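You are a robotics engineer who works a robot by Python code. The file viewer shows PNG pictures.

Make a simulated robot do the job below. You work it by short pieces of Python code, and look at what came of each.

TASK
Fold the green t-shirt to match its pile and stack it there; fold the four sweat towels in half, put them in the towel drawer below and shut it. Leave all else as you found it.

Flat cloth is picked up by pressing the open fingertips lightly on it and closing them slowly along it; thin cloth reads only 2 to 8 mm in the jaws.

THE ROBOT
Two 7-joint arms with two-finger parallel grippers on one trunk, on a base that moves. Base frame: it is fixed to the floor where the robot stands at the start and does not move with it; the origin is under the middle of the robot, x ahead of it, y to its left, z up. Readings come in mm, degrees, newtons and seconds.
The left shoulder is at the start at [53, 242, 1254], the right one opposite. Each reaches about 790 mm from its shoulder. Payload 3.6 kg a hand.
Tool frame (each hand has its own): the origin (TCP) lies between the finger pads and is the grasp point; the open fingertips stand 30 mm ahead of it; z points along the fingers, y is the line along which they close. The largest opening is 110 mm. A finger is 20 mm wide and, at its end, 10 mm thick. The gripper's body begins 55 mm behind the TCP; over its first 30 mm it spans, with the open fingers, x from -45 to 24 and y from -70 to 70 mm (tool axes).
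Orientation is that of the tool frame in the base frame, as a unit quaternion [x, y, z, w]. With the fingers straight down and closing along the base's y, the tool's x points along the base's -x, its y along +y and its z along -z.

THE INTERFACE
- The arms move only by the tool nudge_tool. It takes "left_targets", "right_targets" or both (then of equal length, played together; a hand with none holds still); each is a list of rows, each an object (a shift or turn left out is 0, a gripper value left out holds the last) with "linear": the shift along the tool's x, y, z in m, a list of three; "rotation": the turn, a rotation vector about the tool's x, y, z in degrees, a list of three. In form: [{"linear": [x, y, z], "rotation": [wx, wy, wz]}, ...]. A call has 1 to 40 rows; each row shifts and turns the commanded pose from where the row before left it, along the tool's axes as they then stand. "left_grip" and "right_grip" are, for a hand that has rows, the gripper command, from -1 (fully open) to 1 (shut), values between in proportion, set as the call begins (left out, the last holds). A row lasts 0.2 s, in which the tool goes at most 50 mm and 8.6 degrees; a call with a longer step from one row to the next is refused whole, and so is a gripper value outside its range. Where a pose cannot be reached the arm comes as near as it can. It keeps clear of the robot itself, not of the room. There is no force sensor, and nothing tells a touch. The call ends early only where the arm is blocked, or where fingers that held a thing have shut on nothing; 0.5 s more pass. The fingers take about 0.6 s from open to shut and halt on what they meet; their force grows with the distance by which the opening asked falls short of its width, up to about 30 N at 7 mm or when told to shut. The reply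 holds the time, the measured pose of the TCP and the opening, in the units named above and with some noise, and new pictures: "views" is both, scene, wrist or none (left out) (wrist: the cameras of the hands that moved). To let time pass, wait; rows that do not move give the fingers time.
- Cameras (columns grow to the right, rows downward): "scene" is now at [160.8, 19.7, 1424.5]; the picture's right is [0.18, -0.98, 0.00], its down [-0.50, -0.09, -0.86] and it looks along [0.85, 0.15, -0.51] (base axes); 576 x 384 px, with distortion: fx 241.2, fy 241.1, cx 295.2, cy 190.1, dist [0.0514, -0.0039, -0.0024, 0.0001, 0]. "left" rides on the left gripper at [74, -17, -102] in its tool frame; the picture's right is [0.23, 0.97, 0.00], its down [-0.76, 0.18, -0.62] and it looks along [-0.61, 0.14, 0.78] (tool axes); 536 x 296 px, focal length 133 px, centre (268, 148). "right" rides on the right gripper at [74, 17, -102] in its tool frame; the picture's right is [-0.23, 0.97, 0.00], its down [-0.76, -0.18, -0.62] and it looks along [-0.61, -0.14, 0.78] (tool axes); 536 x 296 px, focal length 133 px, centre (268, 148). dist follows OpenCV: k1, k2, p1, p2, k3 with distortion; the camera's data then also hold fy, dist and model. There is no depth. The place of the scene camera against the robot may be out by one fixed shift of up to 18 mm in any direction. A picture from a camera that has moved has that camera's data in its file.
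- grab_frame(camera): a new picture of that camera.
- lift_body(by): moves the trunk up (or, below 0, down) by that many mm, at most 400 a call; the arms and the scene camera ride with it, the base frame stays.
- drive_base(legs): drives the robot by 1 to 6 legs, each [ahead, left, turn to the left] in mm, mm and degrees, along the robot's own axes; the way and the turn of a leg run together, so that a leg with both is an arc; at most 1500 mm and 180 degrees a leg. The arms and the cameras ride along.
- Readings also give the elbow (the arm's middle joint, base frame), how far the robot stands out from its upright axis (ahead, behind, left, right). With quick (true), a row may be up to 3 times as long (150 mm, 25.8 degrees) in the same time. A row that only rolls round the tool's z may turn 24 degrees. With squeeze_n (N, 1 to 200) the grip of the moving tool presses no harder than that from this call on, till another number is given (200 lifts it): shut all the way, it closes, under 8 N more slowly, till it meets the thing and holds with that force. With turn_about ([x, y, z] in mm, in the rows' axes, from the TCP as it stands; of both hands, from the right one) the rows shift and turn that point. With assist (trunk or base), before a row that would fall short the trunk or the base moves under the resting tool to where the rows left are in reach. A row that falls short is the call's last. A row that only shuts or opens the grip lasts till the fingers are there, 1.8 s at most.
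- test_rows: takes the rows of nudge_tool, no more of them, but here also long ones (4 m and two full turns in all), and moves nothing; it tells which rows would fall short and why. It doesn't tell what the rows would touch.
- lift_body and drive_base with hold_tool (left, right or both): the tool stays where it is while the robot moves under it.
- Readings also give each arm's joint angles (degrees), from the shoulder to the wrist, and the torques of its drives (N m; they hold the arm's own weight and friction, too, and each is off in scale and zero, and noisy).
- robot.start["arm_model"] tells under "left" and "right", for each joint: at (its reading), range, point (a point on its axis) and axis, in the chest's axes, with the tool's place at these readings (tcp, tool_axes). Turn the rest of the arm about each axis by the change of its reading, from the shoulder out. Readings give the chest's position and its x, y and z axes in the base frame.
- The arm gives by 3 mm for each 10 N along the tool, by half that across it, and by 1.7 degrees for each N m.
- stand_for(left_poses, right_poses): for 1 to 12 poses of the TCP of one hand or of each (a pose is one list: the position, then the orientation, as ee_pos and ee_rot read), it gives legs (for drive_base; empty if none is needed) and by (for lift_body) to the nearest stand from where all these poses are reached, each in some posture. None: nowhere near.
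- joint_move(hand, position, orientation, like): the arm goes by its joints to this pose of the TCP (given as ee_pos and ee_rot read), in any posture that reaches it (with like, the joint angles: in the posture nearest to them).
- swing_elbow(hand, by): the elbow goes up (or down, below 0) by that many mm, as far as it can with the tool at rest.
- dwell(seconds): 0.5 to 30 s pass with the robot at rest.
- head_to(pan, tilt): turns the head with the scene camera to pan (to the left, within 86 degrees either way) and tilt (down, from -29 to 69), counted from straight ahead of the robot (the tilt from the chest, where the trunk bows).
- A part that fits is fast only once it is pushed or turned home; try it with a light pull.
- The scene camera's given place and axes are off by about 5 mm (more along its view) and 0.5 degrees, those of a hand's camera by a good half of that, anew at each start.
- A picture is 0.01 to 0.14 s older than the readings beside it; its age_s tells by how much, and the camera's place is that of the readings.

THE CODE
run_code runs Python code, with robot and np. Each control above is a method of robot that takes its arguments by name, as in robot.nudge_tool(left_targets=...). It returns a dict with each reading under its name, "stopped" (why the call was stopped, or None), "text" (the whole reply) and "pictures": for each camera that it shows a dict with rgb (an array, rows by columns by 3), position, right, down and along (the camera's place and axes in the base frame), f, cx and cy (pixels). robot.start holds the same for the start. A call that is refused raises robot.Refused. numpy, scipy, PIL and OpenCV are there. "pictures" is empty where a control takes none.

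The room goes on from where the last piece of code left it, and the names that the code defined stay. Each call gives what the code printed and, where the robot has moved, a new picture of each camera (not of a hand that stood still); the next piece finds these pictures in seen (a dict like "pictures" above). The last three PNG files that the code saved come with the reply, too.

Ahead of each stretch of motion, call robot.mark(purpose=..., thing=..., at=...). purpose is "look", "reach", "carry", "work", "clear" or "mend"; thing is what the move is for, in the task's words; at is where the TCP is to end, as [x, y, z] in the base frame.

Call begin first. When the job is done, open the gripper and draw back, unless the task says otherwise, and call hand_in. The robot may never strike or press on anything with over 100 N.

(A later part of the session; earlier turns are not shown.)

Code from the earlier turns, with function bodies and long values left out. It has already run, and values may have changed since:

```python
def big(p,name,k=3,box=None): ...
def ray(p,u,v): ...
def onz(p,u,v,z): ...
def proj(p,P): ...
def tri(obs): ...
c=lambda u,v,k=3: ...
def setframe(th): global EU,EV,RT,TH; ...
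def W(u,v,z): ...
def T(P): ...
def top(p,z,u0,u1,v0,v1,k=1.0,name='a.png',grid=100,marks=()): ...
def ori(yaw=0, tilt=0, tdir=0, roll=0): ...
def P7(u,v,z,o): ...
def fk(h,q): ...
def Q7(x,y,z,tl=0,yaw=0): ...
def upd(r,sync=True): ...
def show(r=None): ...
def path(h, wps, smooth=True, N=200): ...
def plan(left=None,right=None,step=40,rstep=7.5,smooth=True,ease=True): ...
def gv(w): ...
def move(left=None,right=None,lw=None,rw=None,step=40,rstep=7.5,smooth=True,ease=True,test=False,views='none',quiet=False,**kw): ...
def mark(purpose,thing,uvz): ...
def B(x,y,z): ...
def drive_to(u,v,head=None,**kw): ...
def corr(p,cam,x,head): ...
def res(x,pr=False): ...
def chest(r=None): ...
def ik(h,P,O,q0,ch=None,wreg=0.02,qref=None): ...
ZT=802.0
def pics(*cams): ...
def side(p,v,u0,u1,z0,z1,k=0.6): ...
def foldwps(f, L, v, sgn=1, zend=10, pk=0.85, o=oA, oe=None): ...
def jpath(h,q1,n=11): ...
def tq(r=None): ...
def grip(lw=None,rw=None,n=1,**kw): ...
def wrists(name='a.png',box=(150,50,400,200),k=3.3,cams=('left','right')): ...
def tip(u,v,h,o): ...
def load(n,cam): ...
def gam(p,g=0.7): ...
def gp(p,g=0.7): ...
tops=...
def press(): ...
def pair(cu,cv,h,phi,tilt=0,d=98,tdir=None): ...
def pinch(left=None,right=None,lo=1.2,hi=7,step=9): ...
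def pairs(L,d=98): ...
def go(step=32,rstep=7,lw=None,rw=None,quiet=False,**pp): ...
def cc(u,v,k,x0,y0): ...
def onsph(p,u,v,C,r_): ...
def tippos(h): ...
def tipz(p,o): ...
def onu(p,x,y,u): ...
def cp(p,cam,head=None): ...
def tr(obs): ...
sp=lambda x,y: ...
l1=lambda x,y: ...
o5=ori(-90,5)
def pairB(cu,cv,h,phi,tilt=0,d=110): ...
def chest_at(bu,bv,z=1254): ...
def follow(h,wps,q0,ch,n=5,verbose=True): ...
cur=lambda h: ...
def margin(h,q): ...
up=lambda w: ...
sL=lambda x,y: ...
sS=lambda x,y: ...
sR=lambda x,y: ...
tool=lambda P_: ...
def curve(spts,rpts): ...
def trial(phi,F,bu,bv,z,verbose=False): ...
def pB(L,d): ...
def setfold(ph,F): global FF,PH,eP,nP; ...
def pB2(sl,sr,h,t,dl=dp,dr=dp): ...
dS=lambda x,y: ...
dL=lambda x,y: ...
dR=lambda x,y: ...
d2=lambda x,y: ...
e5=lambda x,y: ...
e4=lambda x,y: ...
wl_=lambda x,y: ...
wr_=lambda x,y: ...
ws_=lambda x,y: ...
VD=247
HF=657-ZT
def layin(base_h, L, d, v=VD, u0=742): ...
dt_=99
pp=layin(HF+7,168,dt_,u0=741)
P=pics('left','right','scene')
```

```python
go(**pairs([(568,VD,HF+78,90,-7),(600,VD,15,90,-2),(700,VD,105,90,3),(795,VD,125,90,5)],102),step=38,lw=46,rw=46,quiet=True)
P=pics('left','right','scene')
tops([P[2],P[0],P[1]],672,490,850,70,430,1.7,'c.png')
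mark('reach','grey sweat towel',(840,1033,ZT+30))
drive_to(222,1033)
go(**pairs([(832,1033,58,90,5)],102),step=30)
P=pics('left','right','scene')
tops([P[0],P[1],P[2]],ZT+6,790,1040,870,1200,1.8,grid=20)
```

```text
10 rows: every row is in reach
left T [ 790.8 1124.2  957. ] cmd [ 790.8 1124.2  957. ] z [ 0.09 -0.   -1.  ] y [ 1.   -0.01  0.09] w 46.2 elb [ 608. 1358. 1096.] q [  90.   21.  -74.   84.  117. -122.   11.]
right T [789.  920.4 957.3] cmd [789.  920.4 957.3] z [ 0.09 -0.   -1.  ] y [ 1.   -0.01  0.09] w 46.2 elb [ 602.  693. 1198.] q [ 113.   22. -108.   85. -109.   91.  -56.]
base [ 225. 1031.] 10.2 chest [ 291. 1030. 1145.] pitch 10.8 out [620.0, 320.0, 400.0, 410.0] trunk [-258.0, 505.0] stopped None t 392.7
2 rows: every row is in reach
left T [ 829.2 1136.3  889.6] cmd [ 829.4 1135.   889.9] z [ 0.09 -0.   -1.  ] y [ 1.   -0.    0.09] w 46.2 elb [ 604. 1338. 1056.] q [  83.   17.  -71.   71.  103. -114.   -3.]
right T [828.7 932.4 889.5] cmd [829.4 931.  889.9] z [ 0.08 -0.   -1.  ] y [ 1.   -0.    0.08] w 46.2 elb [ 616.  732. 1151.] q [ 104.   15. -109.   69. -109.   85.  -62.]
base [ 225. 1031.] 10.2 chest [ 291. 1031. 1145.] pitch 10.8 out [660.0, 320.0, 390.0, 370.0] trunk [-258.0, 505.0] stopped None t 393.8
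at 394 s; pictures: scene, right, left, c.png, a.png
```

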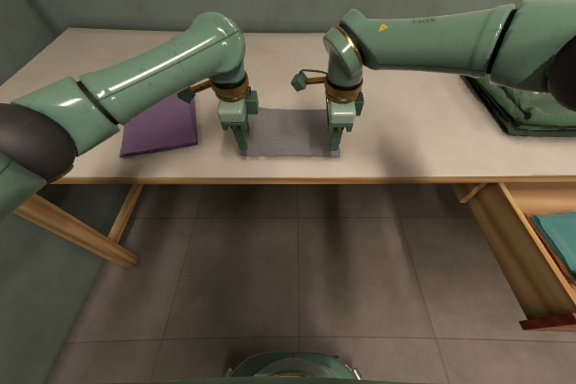

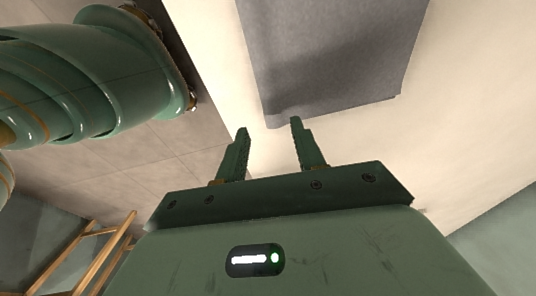

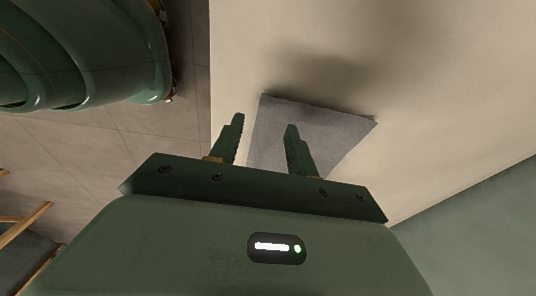

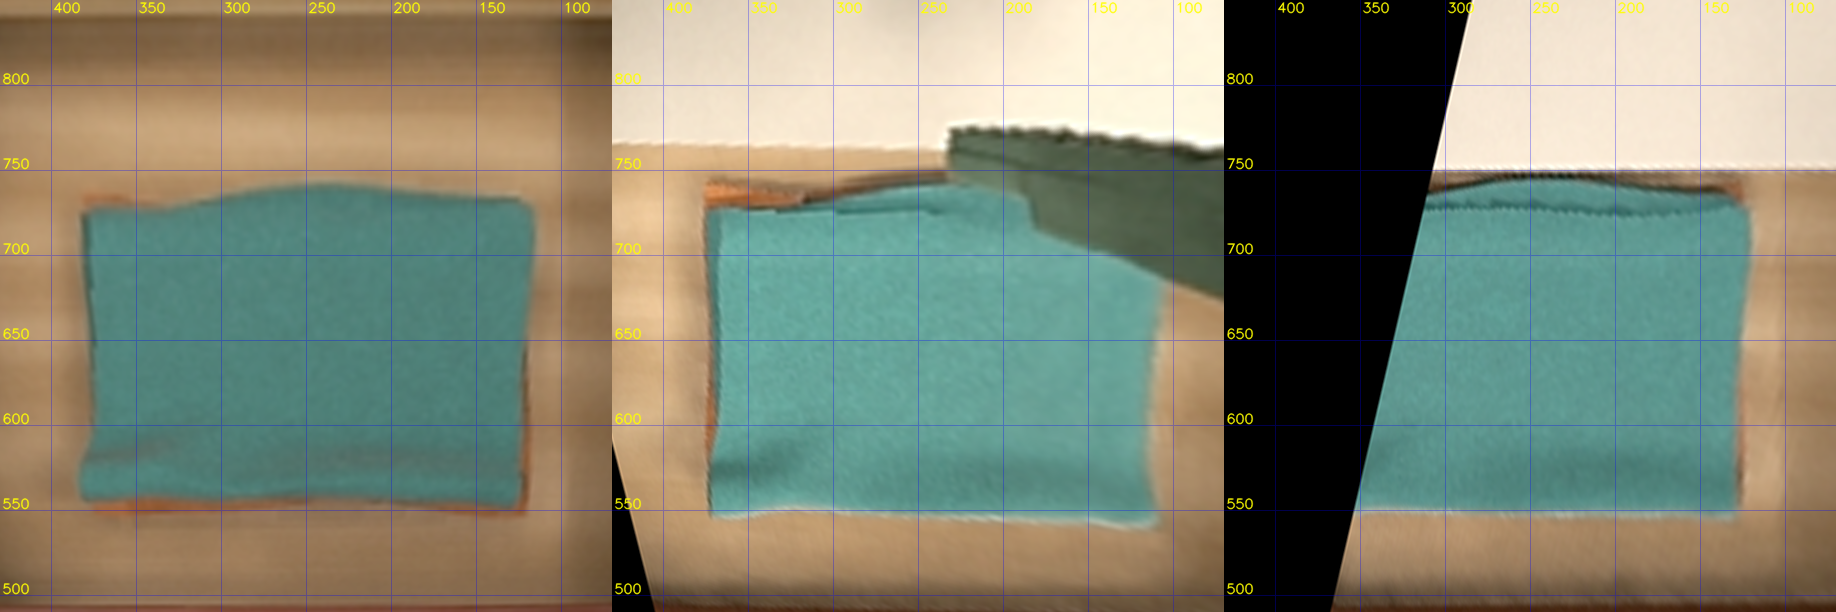

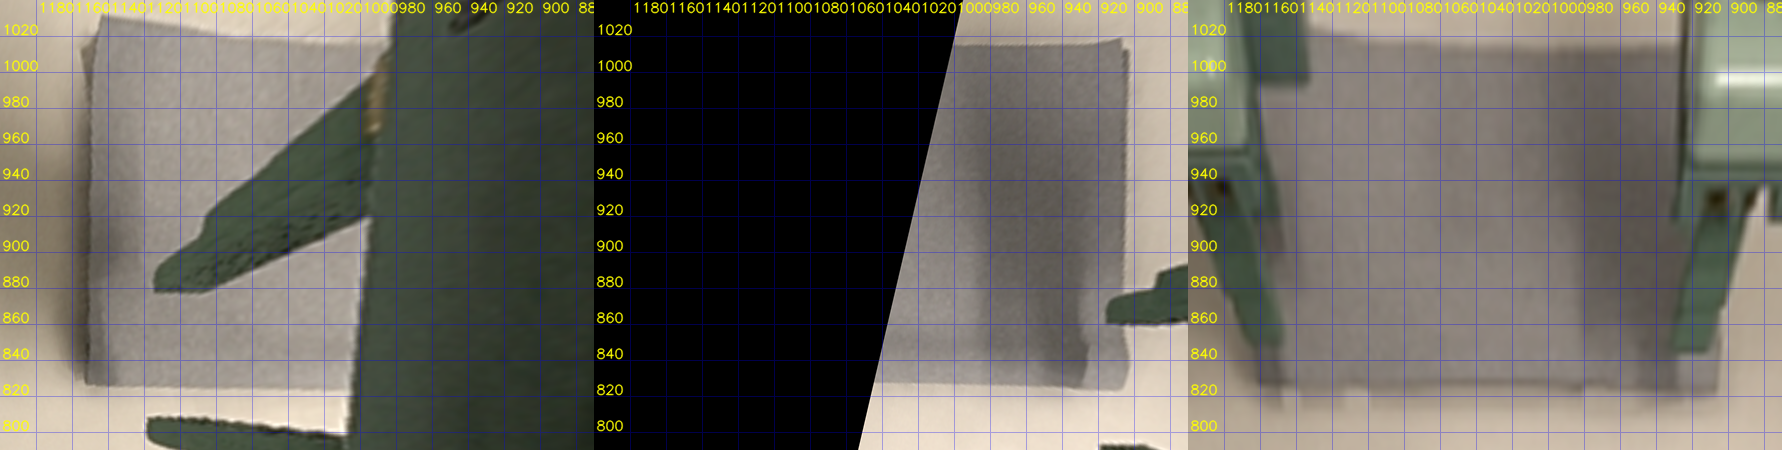

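```python
pinch([tip(844,1128,22,o5),tip(845,1127,0.5,o5)],[tip(842,932,22,o5),tip(843,932,0.5,o5)],step=16)
wrists('b.png',box=(170,20,400,180),k=3.6)
```

```text
press {'left': np.float64(2.4), 'right': np.float64(3.1)}
left T [ 842.2 1126.8  836.9] cmd [ 842.4 1127.   832.4] z [ 0.1  -0.01 -1.  ] y [ 1.  -0.   0.1] w 8.1 elb [ 601. 1313. 1032.] q [  78.   13.  -71.   62.   94. -105.  -12.]
right T [840.2 933.4 837.1] cmd [840.4 932.  832.4] z [ 0.09 -0.   -1.  ] y [ 1.   -0.    0.09] w 7.6 elb [ 619.  750. 1116.] q [  98.   12. -110.   61. -110.   80.  -63.]
base [ 225. 1031.] 10.2 chest [ 289. 1031. 1145.] pitch 10.8 out [670.0, 320.0, 360.0, 360.0] trunk [-258.0, 505.0] stopped None t 399.0
at 399 s; pictures: scene, right, left, b.png
```

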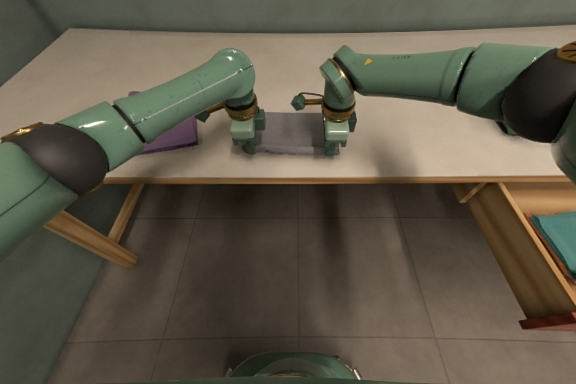

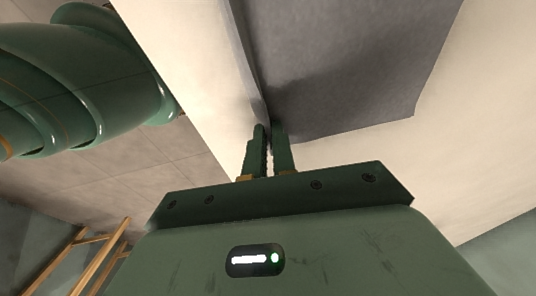

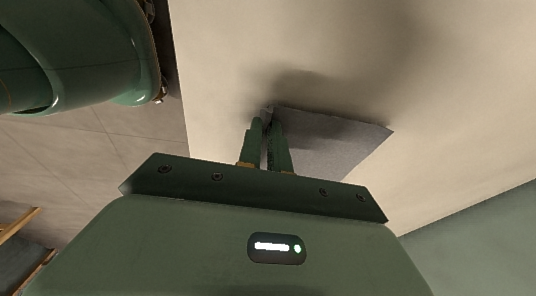

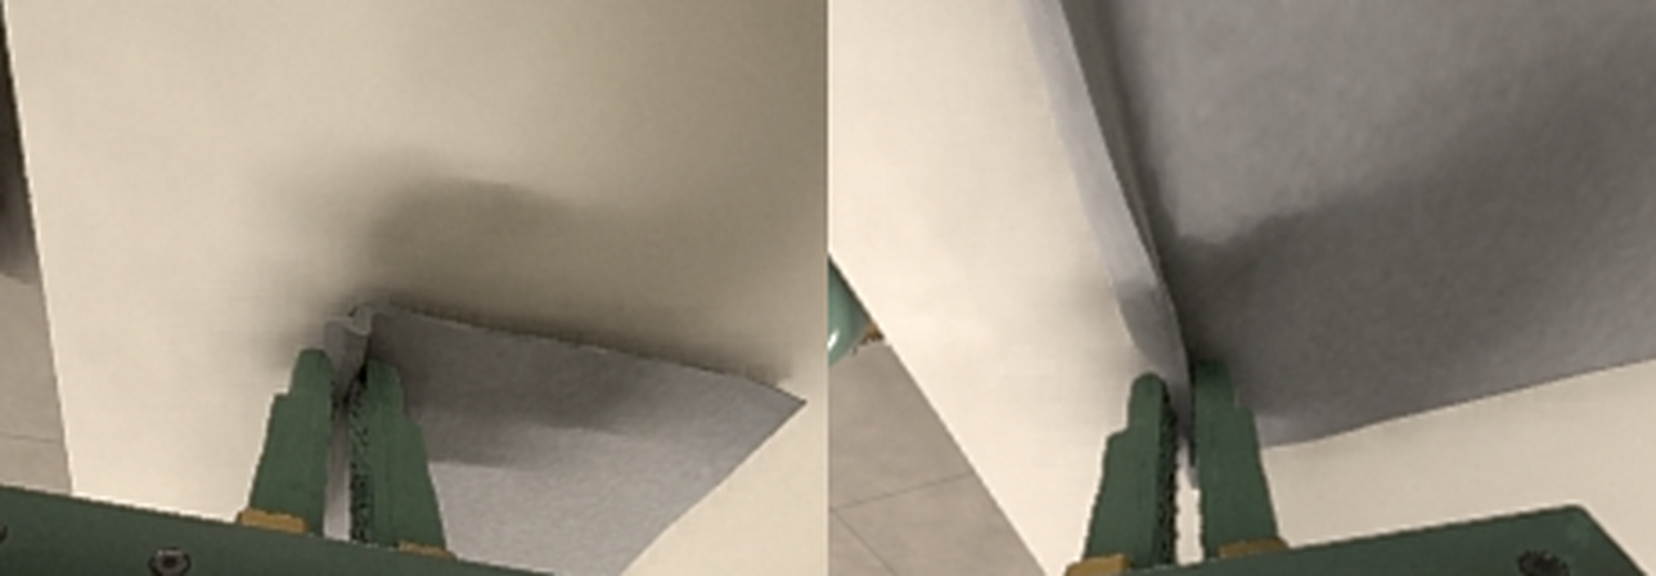

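```python
dg=97.5
mark('carry','grey sweat towel',(585,VD,718))
go(left=[tip(847,1127,25,o5),tip(852,1127,120,o5),tip(818,1127,192,o5),tip(722,1127,197,o5)],right=[tip(845,932,25,o5),tip(851,932,120,o5),tip(818,932,192,o5),tip(722,932,197,o5)],step=32,quiet=True)
drive_to(219,247)
P=pics('left','right','scene')
big(gam(P[2]),'a.png',2.5)
wrists('b.png',box=(130,0,400,180),k=3.2)
```

```text
8 rows: every row is in reach
left T [ 713.8  350.8 1028.6] cmd [ 713.8  350.8 1028.6] z [ 0.09  0.   -1.  ] y [1.   0.   0.09] w 4.9 elb [ 593.  614. 1154.] q [ 102.   28.  -78.  102.  133. -126.   28.]
right T [ 715.3  155.6 1029. ] cmd [ 715.3  155.6 1029. ] z [ 0.09  0.   -1.  ] y [1.   0.   0.09] w 5.4 elb [ 577. -105. 1246.] q [ 123.   27. -104.  101. -106.   98.  -48.]
base [218. 254.] 10.6 chest [ 286.  250. 1145.] pitch 10.8 out [550.0, 320.0, 430.0, 420.0] trunk [-258.0, 505.0] stopped None t 405.9
at 406 s; pictures: scene, right, left, a.png, b.png
```

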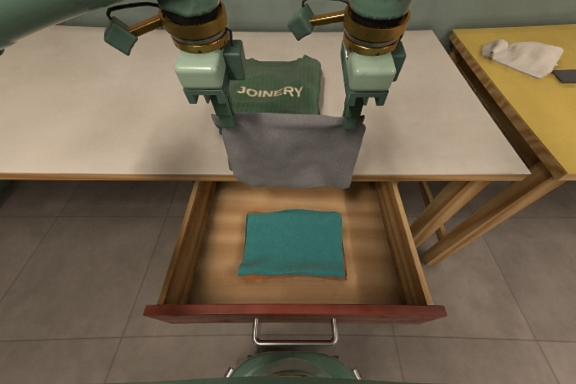

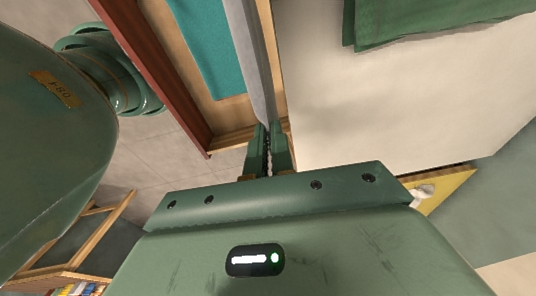

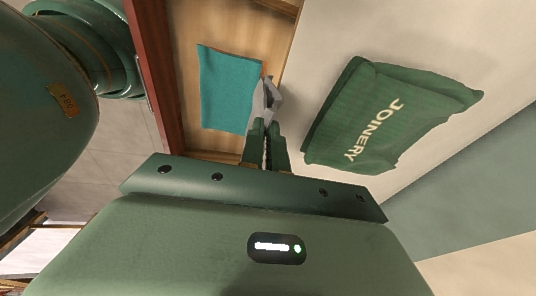

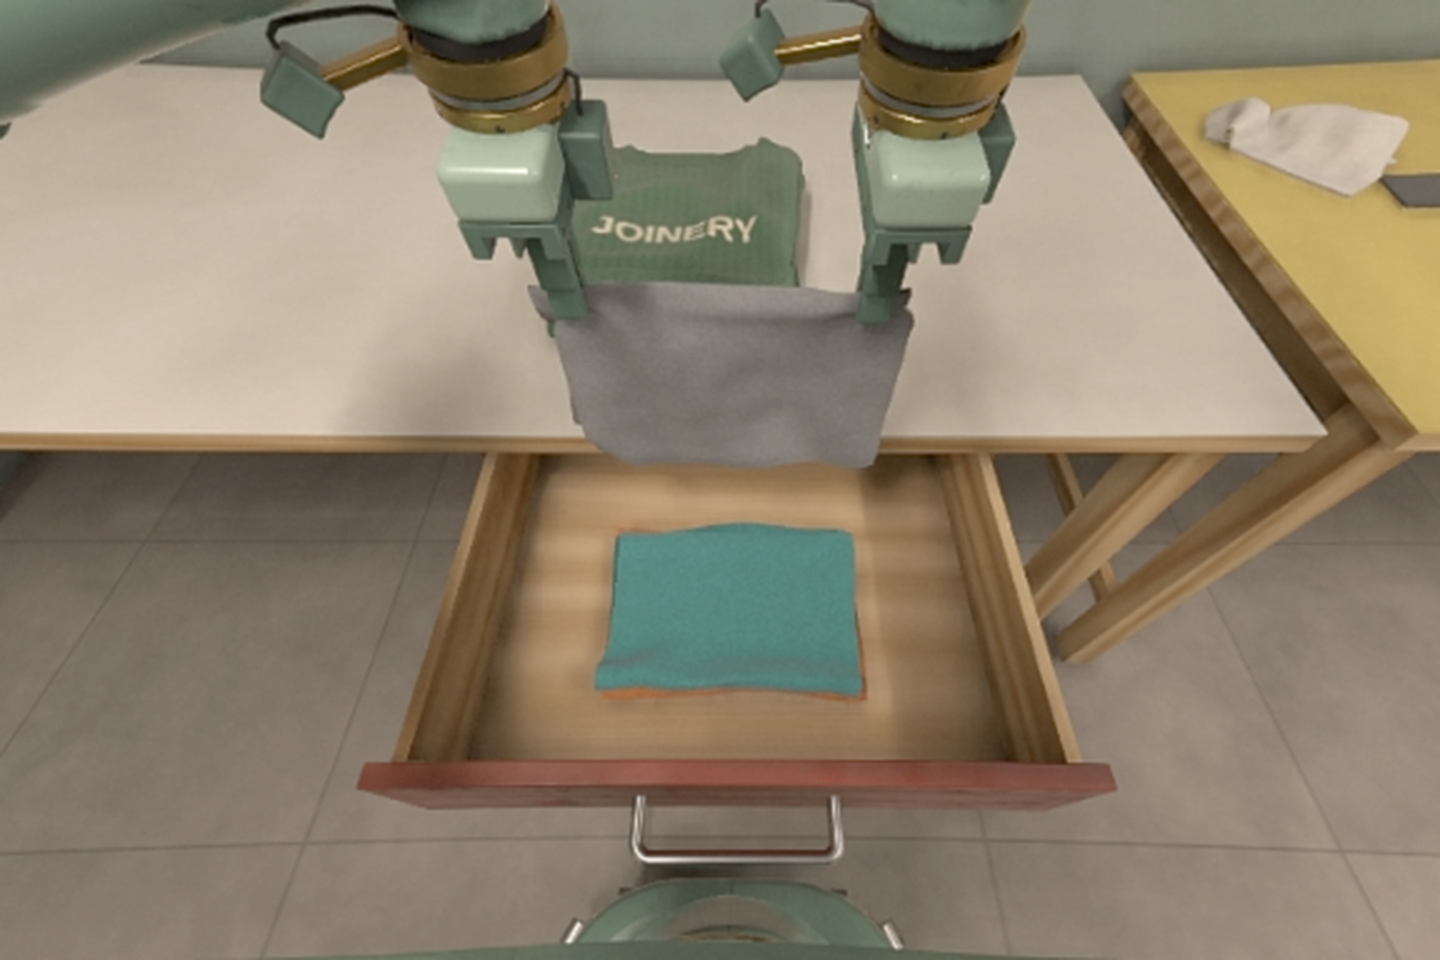

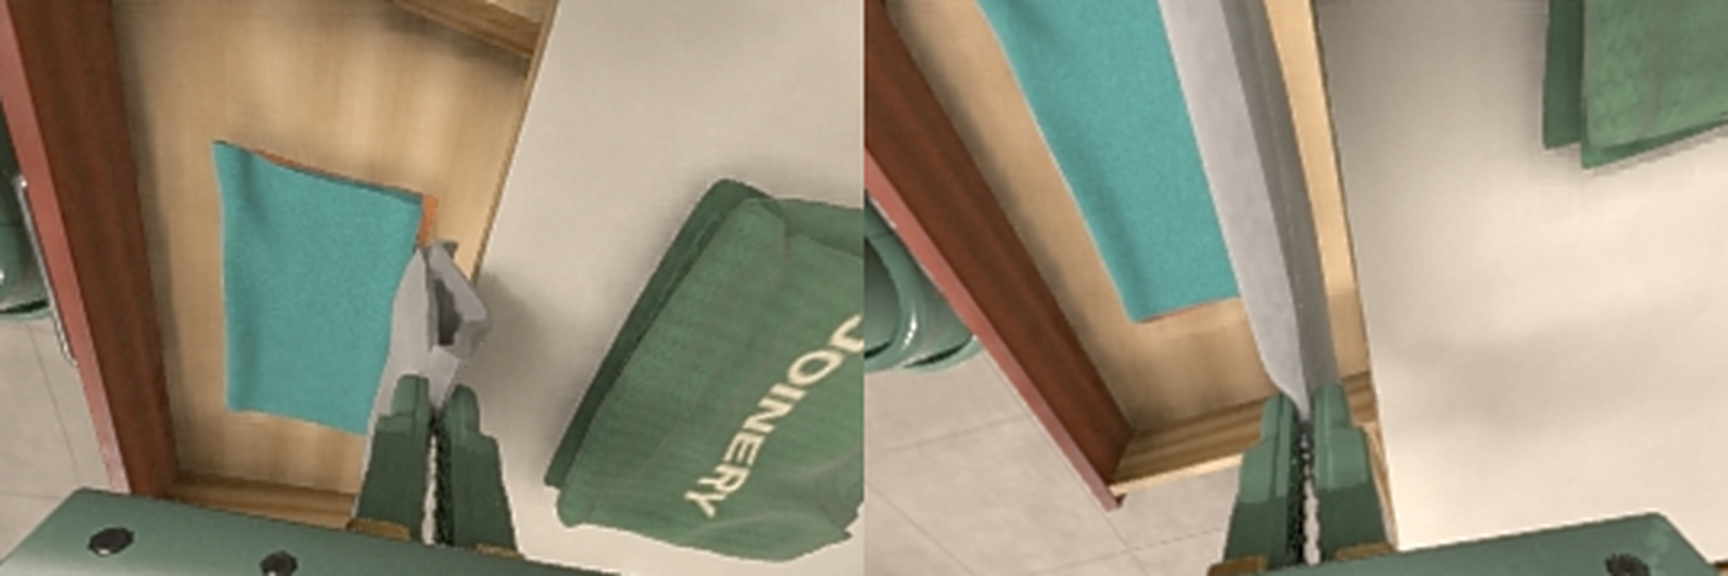

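```python
P=pics('left','right','scene')
big(gam(P[0]),'a.png',14,(235,60,305,135))
big(gam(P[2]),'b.png',8,(200,100,380,200))
for nm,(x,y) in dict(BL=(605,453),BM=(740,464),BR=(872,464),L=(575,420)).items(): print(nm,np.round(onu(P[2],*c(x,y,2.5),718)-[0,0,ZT]))
```

```text
BL [718. 365.  34.]
BM [718. 243.  18.]
BR [718. 122.  19.]
L [718. 381.  79.]
at 407 s; pictures: a.png, b.png
```

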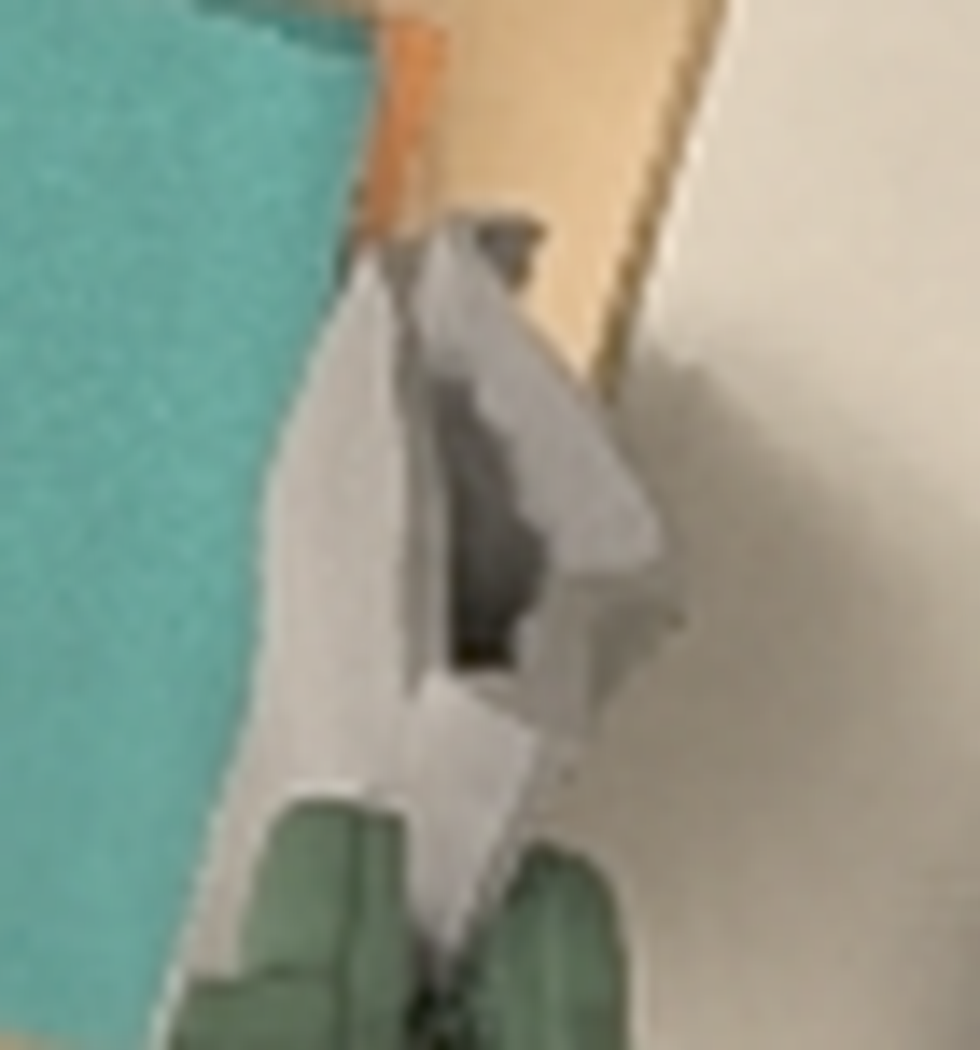

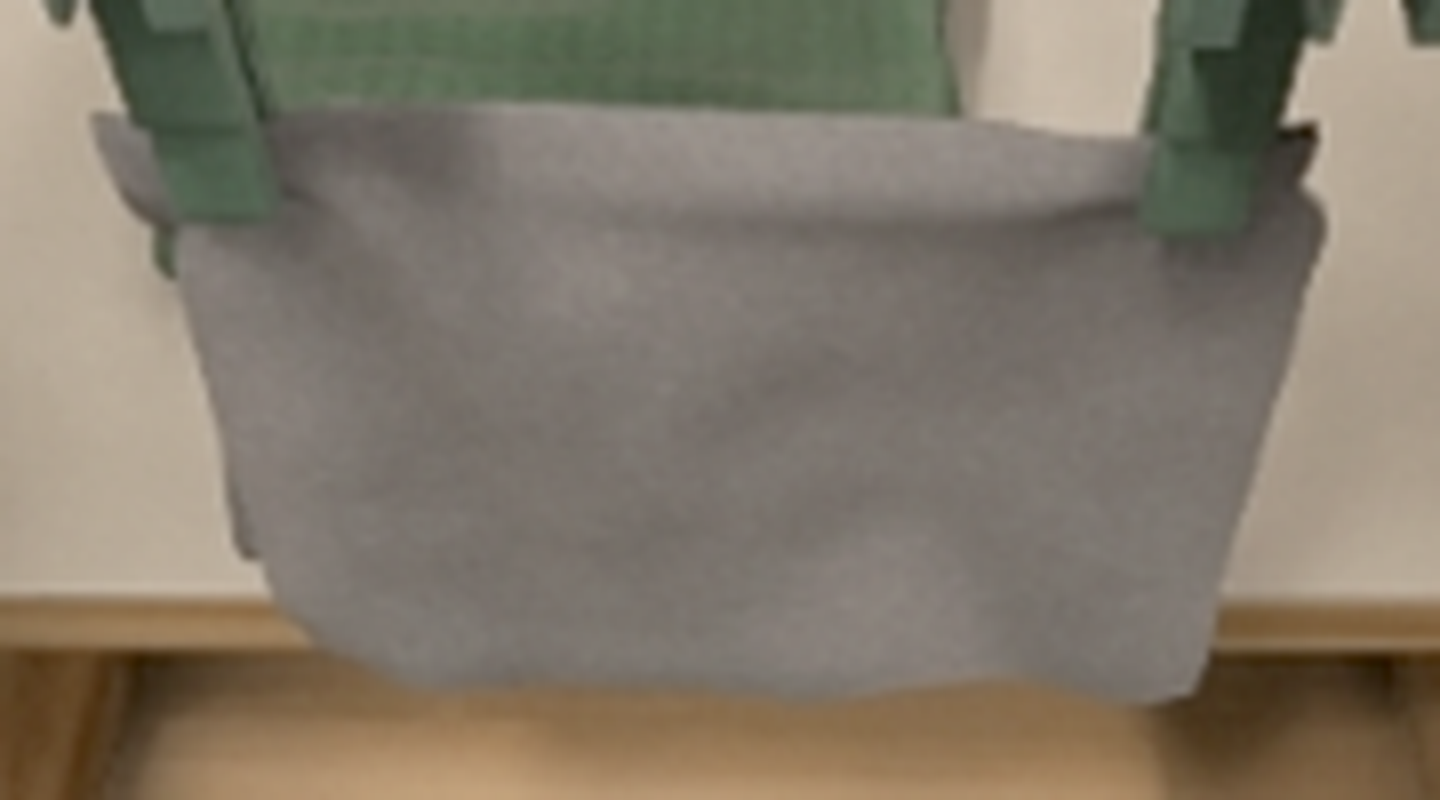

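```python
pp=layin(HF+16,176,dg,u0=743)
go(**pp,step=28)
P=pics('left','right','scene')
tops([P[2],P[0],P[1]],677,490,850,70,430,1.7)
wrists('b.png',box=(130,0,460,180),k=2.7)
```

```text
10 rows: every row is in reach
left T [582.3 345.5 719. ] cmd [582.7 344.5 718.6] z [-0.16 -0.01 -0.99] y [ 0.99 -0.   -0.16] w 4.9 elb [519. 617. 950.] q [  58.   29.  -84.  105.   93. -105.   18.]
right T [582.6 149.8 719.1] cmd [582.7 149.5 718.6] z [-0.16 -0.   -0.99] y [ 0.99 -0.   -0.16] w 5.4 elb [ 585.  -99. 1052.] q [  86.   25. -118.  105. -125.   74.  -25.]
base [218. 255.] 10.6 chest [ 286.  252. 1145.] pitch 10.8 out [450.0, 320.0, 430.0, 420.0] trunk [-258.0, 505.0] stopped None t 410.2
at 410 s; pictures: scene, right, left, a.png, b.png
```

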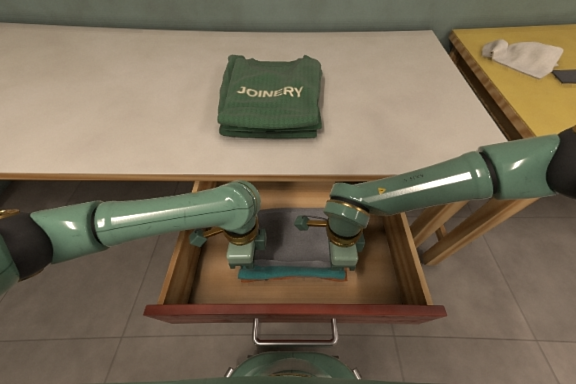

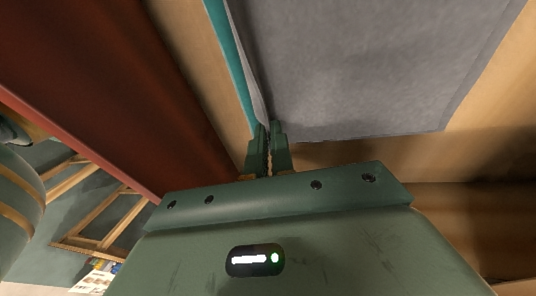

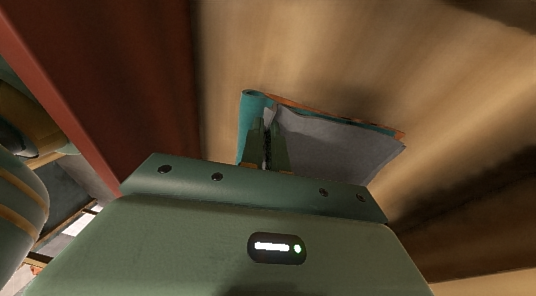

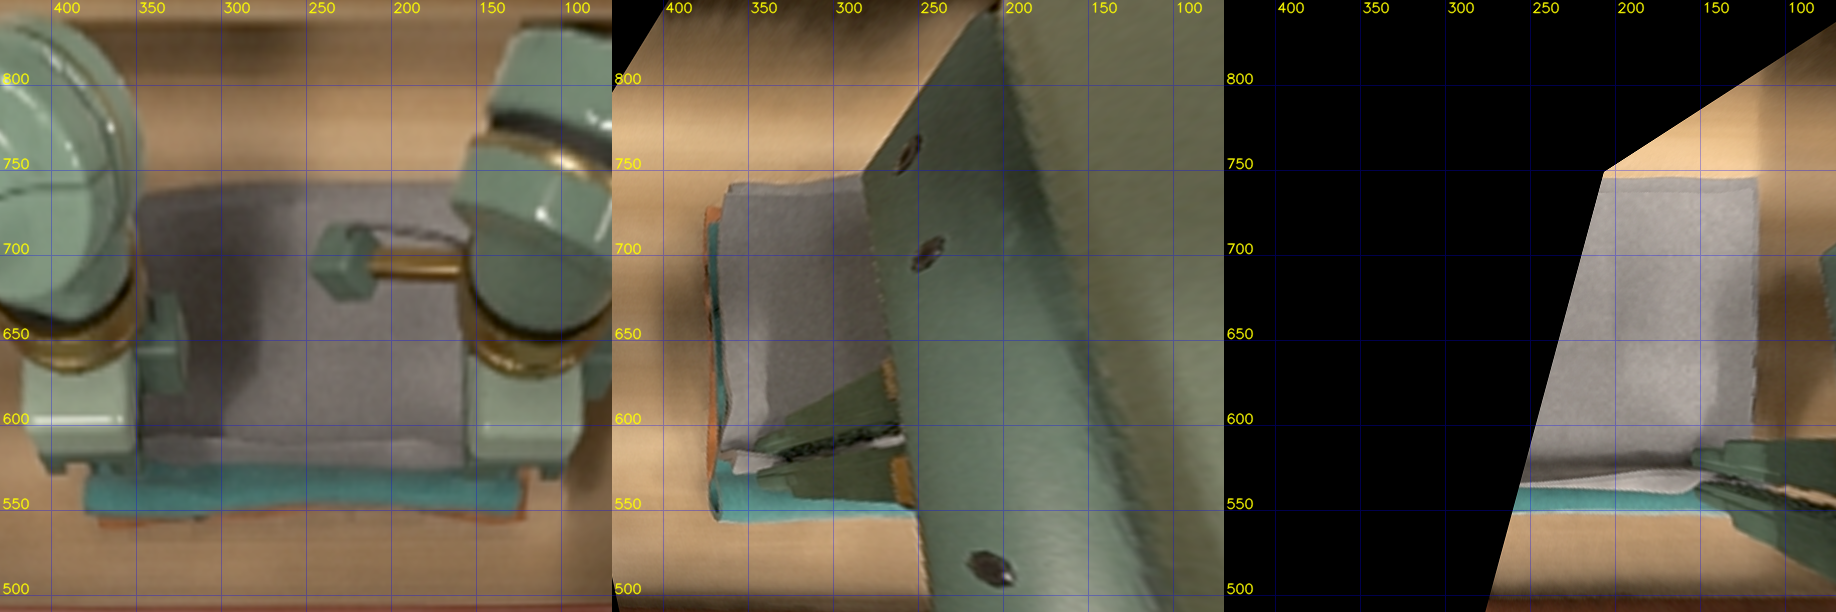

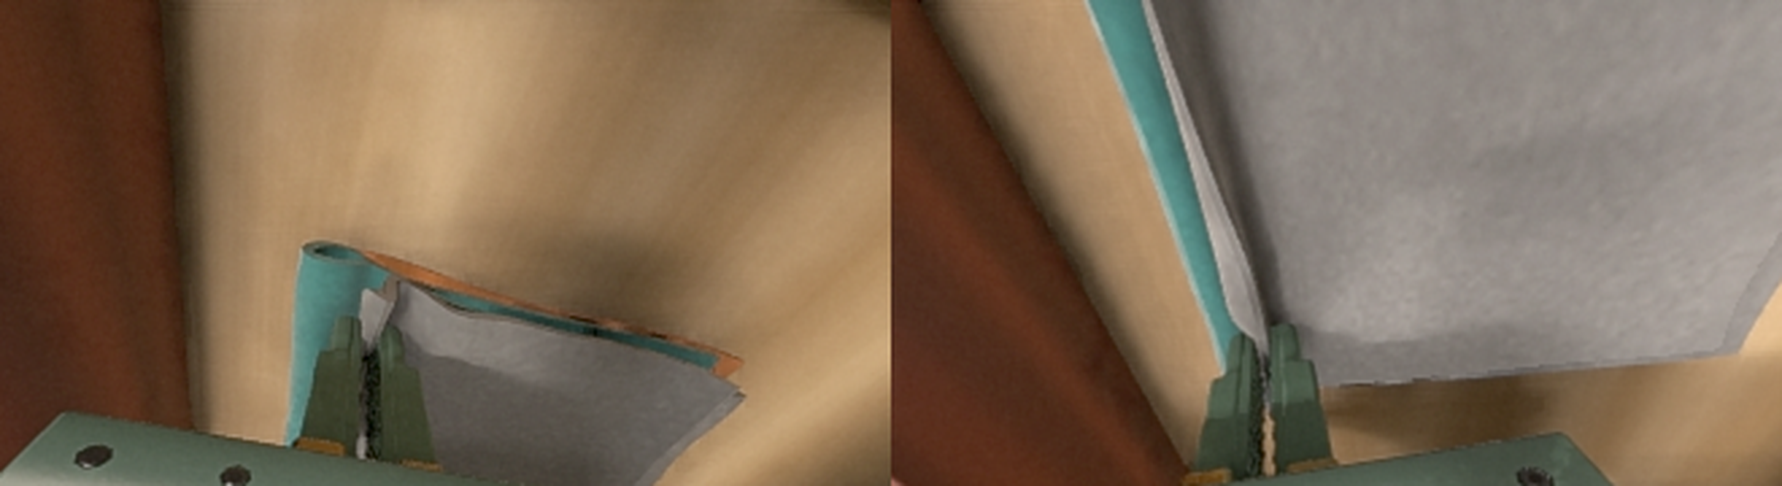

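```python
mark('clear','grey sweat towel',(700,VD,ZT+170))
move(**pairs([(565,VD,HF+36,90,-9)],dg),lw=44,rw=44,step=6,quiet=True)
wrists('b.png',box=(130,0,460,180),k=2.7)
go(**pairs([(567,VD,HF+85,90,-7),(600,VD,20,90,-2),(665,VD,100,90,3),(700,VD,135,90,5)],102),step=38,lw=46,rw=46)
P=pics('left','right','scene')
tops([P[2],P[0],P[1]],680,490,850,70,430,1.7,'c.png')
```

```text
8 rows: every row is in reach
left T [697.1 350.  966.8] cmd [697.4 349.  966.9] z [ 0.09  0.   -1.  ] y [1.   0.   0.09] w 47.0 elb [ 589.  620. 1105.] q [  92.   29.  -77.  108.  124. -124.   30.]
right T [697.4 145.2 967.2] cmd [697.4 145.  966.9] z [ 0.08  0.   -1.  ] y [ 1.   -0.    0.08] w 44.3 elb [ 581. -122. 1210.] q [ 116.   30. -106.  108. -111.   92.  -41.]
base [218. 255.] 10.6 chest [ 286.  252. 1144.] pitch 10.9 out [530.0, 320.0, 440.0, 440.0] trunk [-258.0, 505.0] stopped None t 413.4
at 413 s; pictures: scene, right, left, b.png, c.png
```

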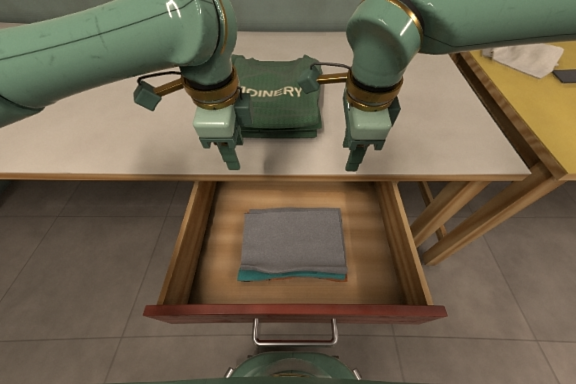

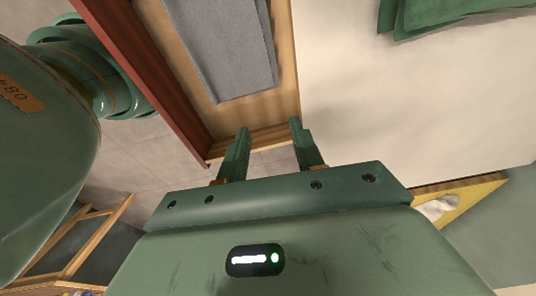

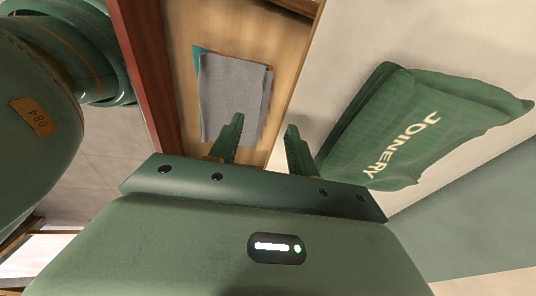

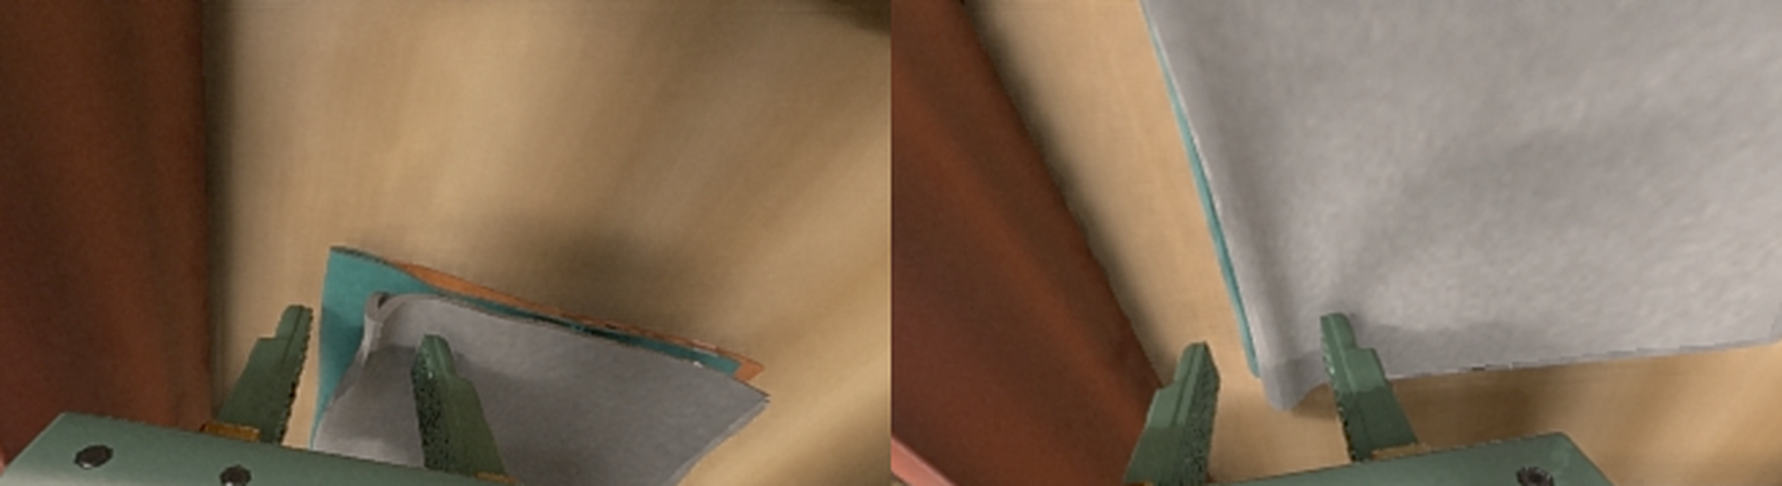

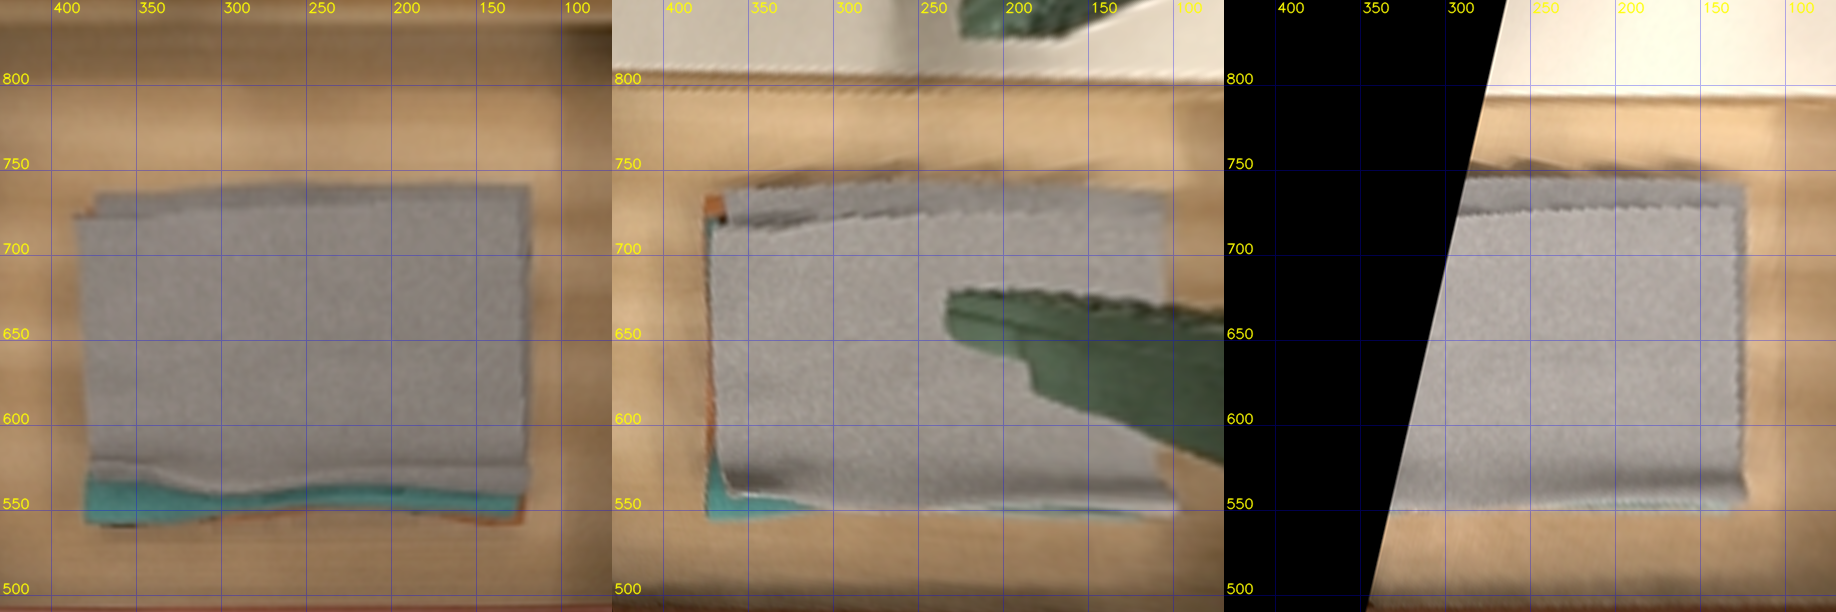

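```python
P=pics('left','right','scene')
big(gam(P[0]),'a.png',9,(175,30,295,160))
big(gam(P[1]),'b.png',9,(165,0,295,120))
big(gam(P[2]),'c.png',11,(228,198,358,292))
```

```text
at 413 s; pictures: a.png, b.png, c.png
```

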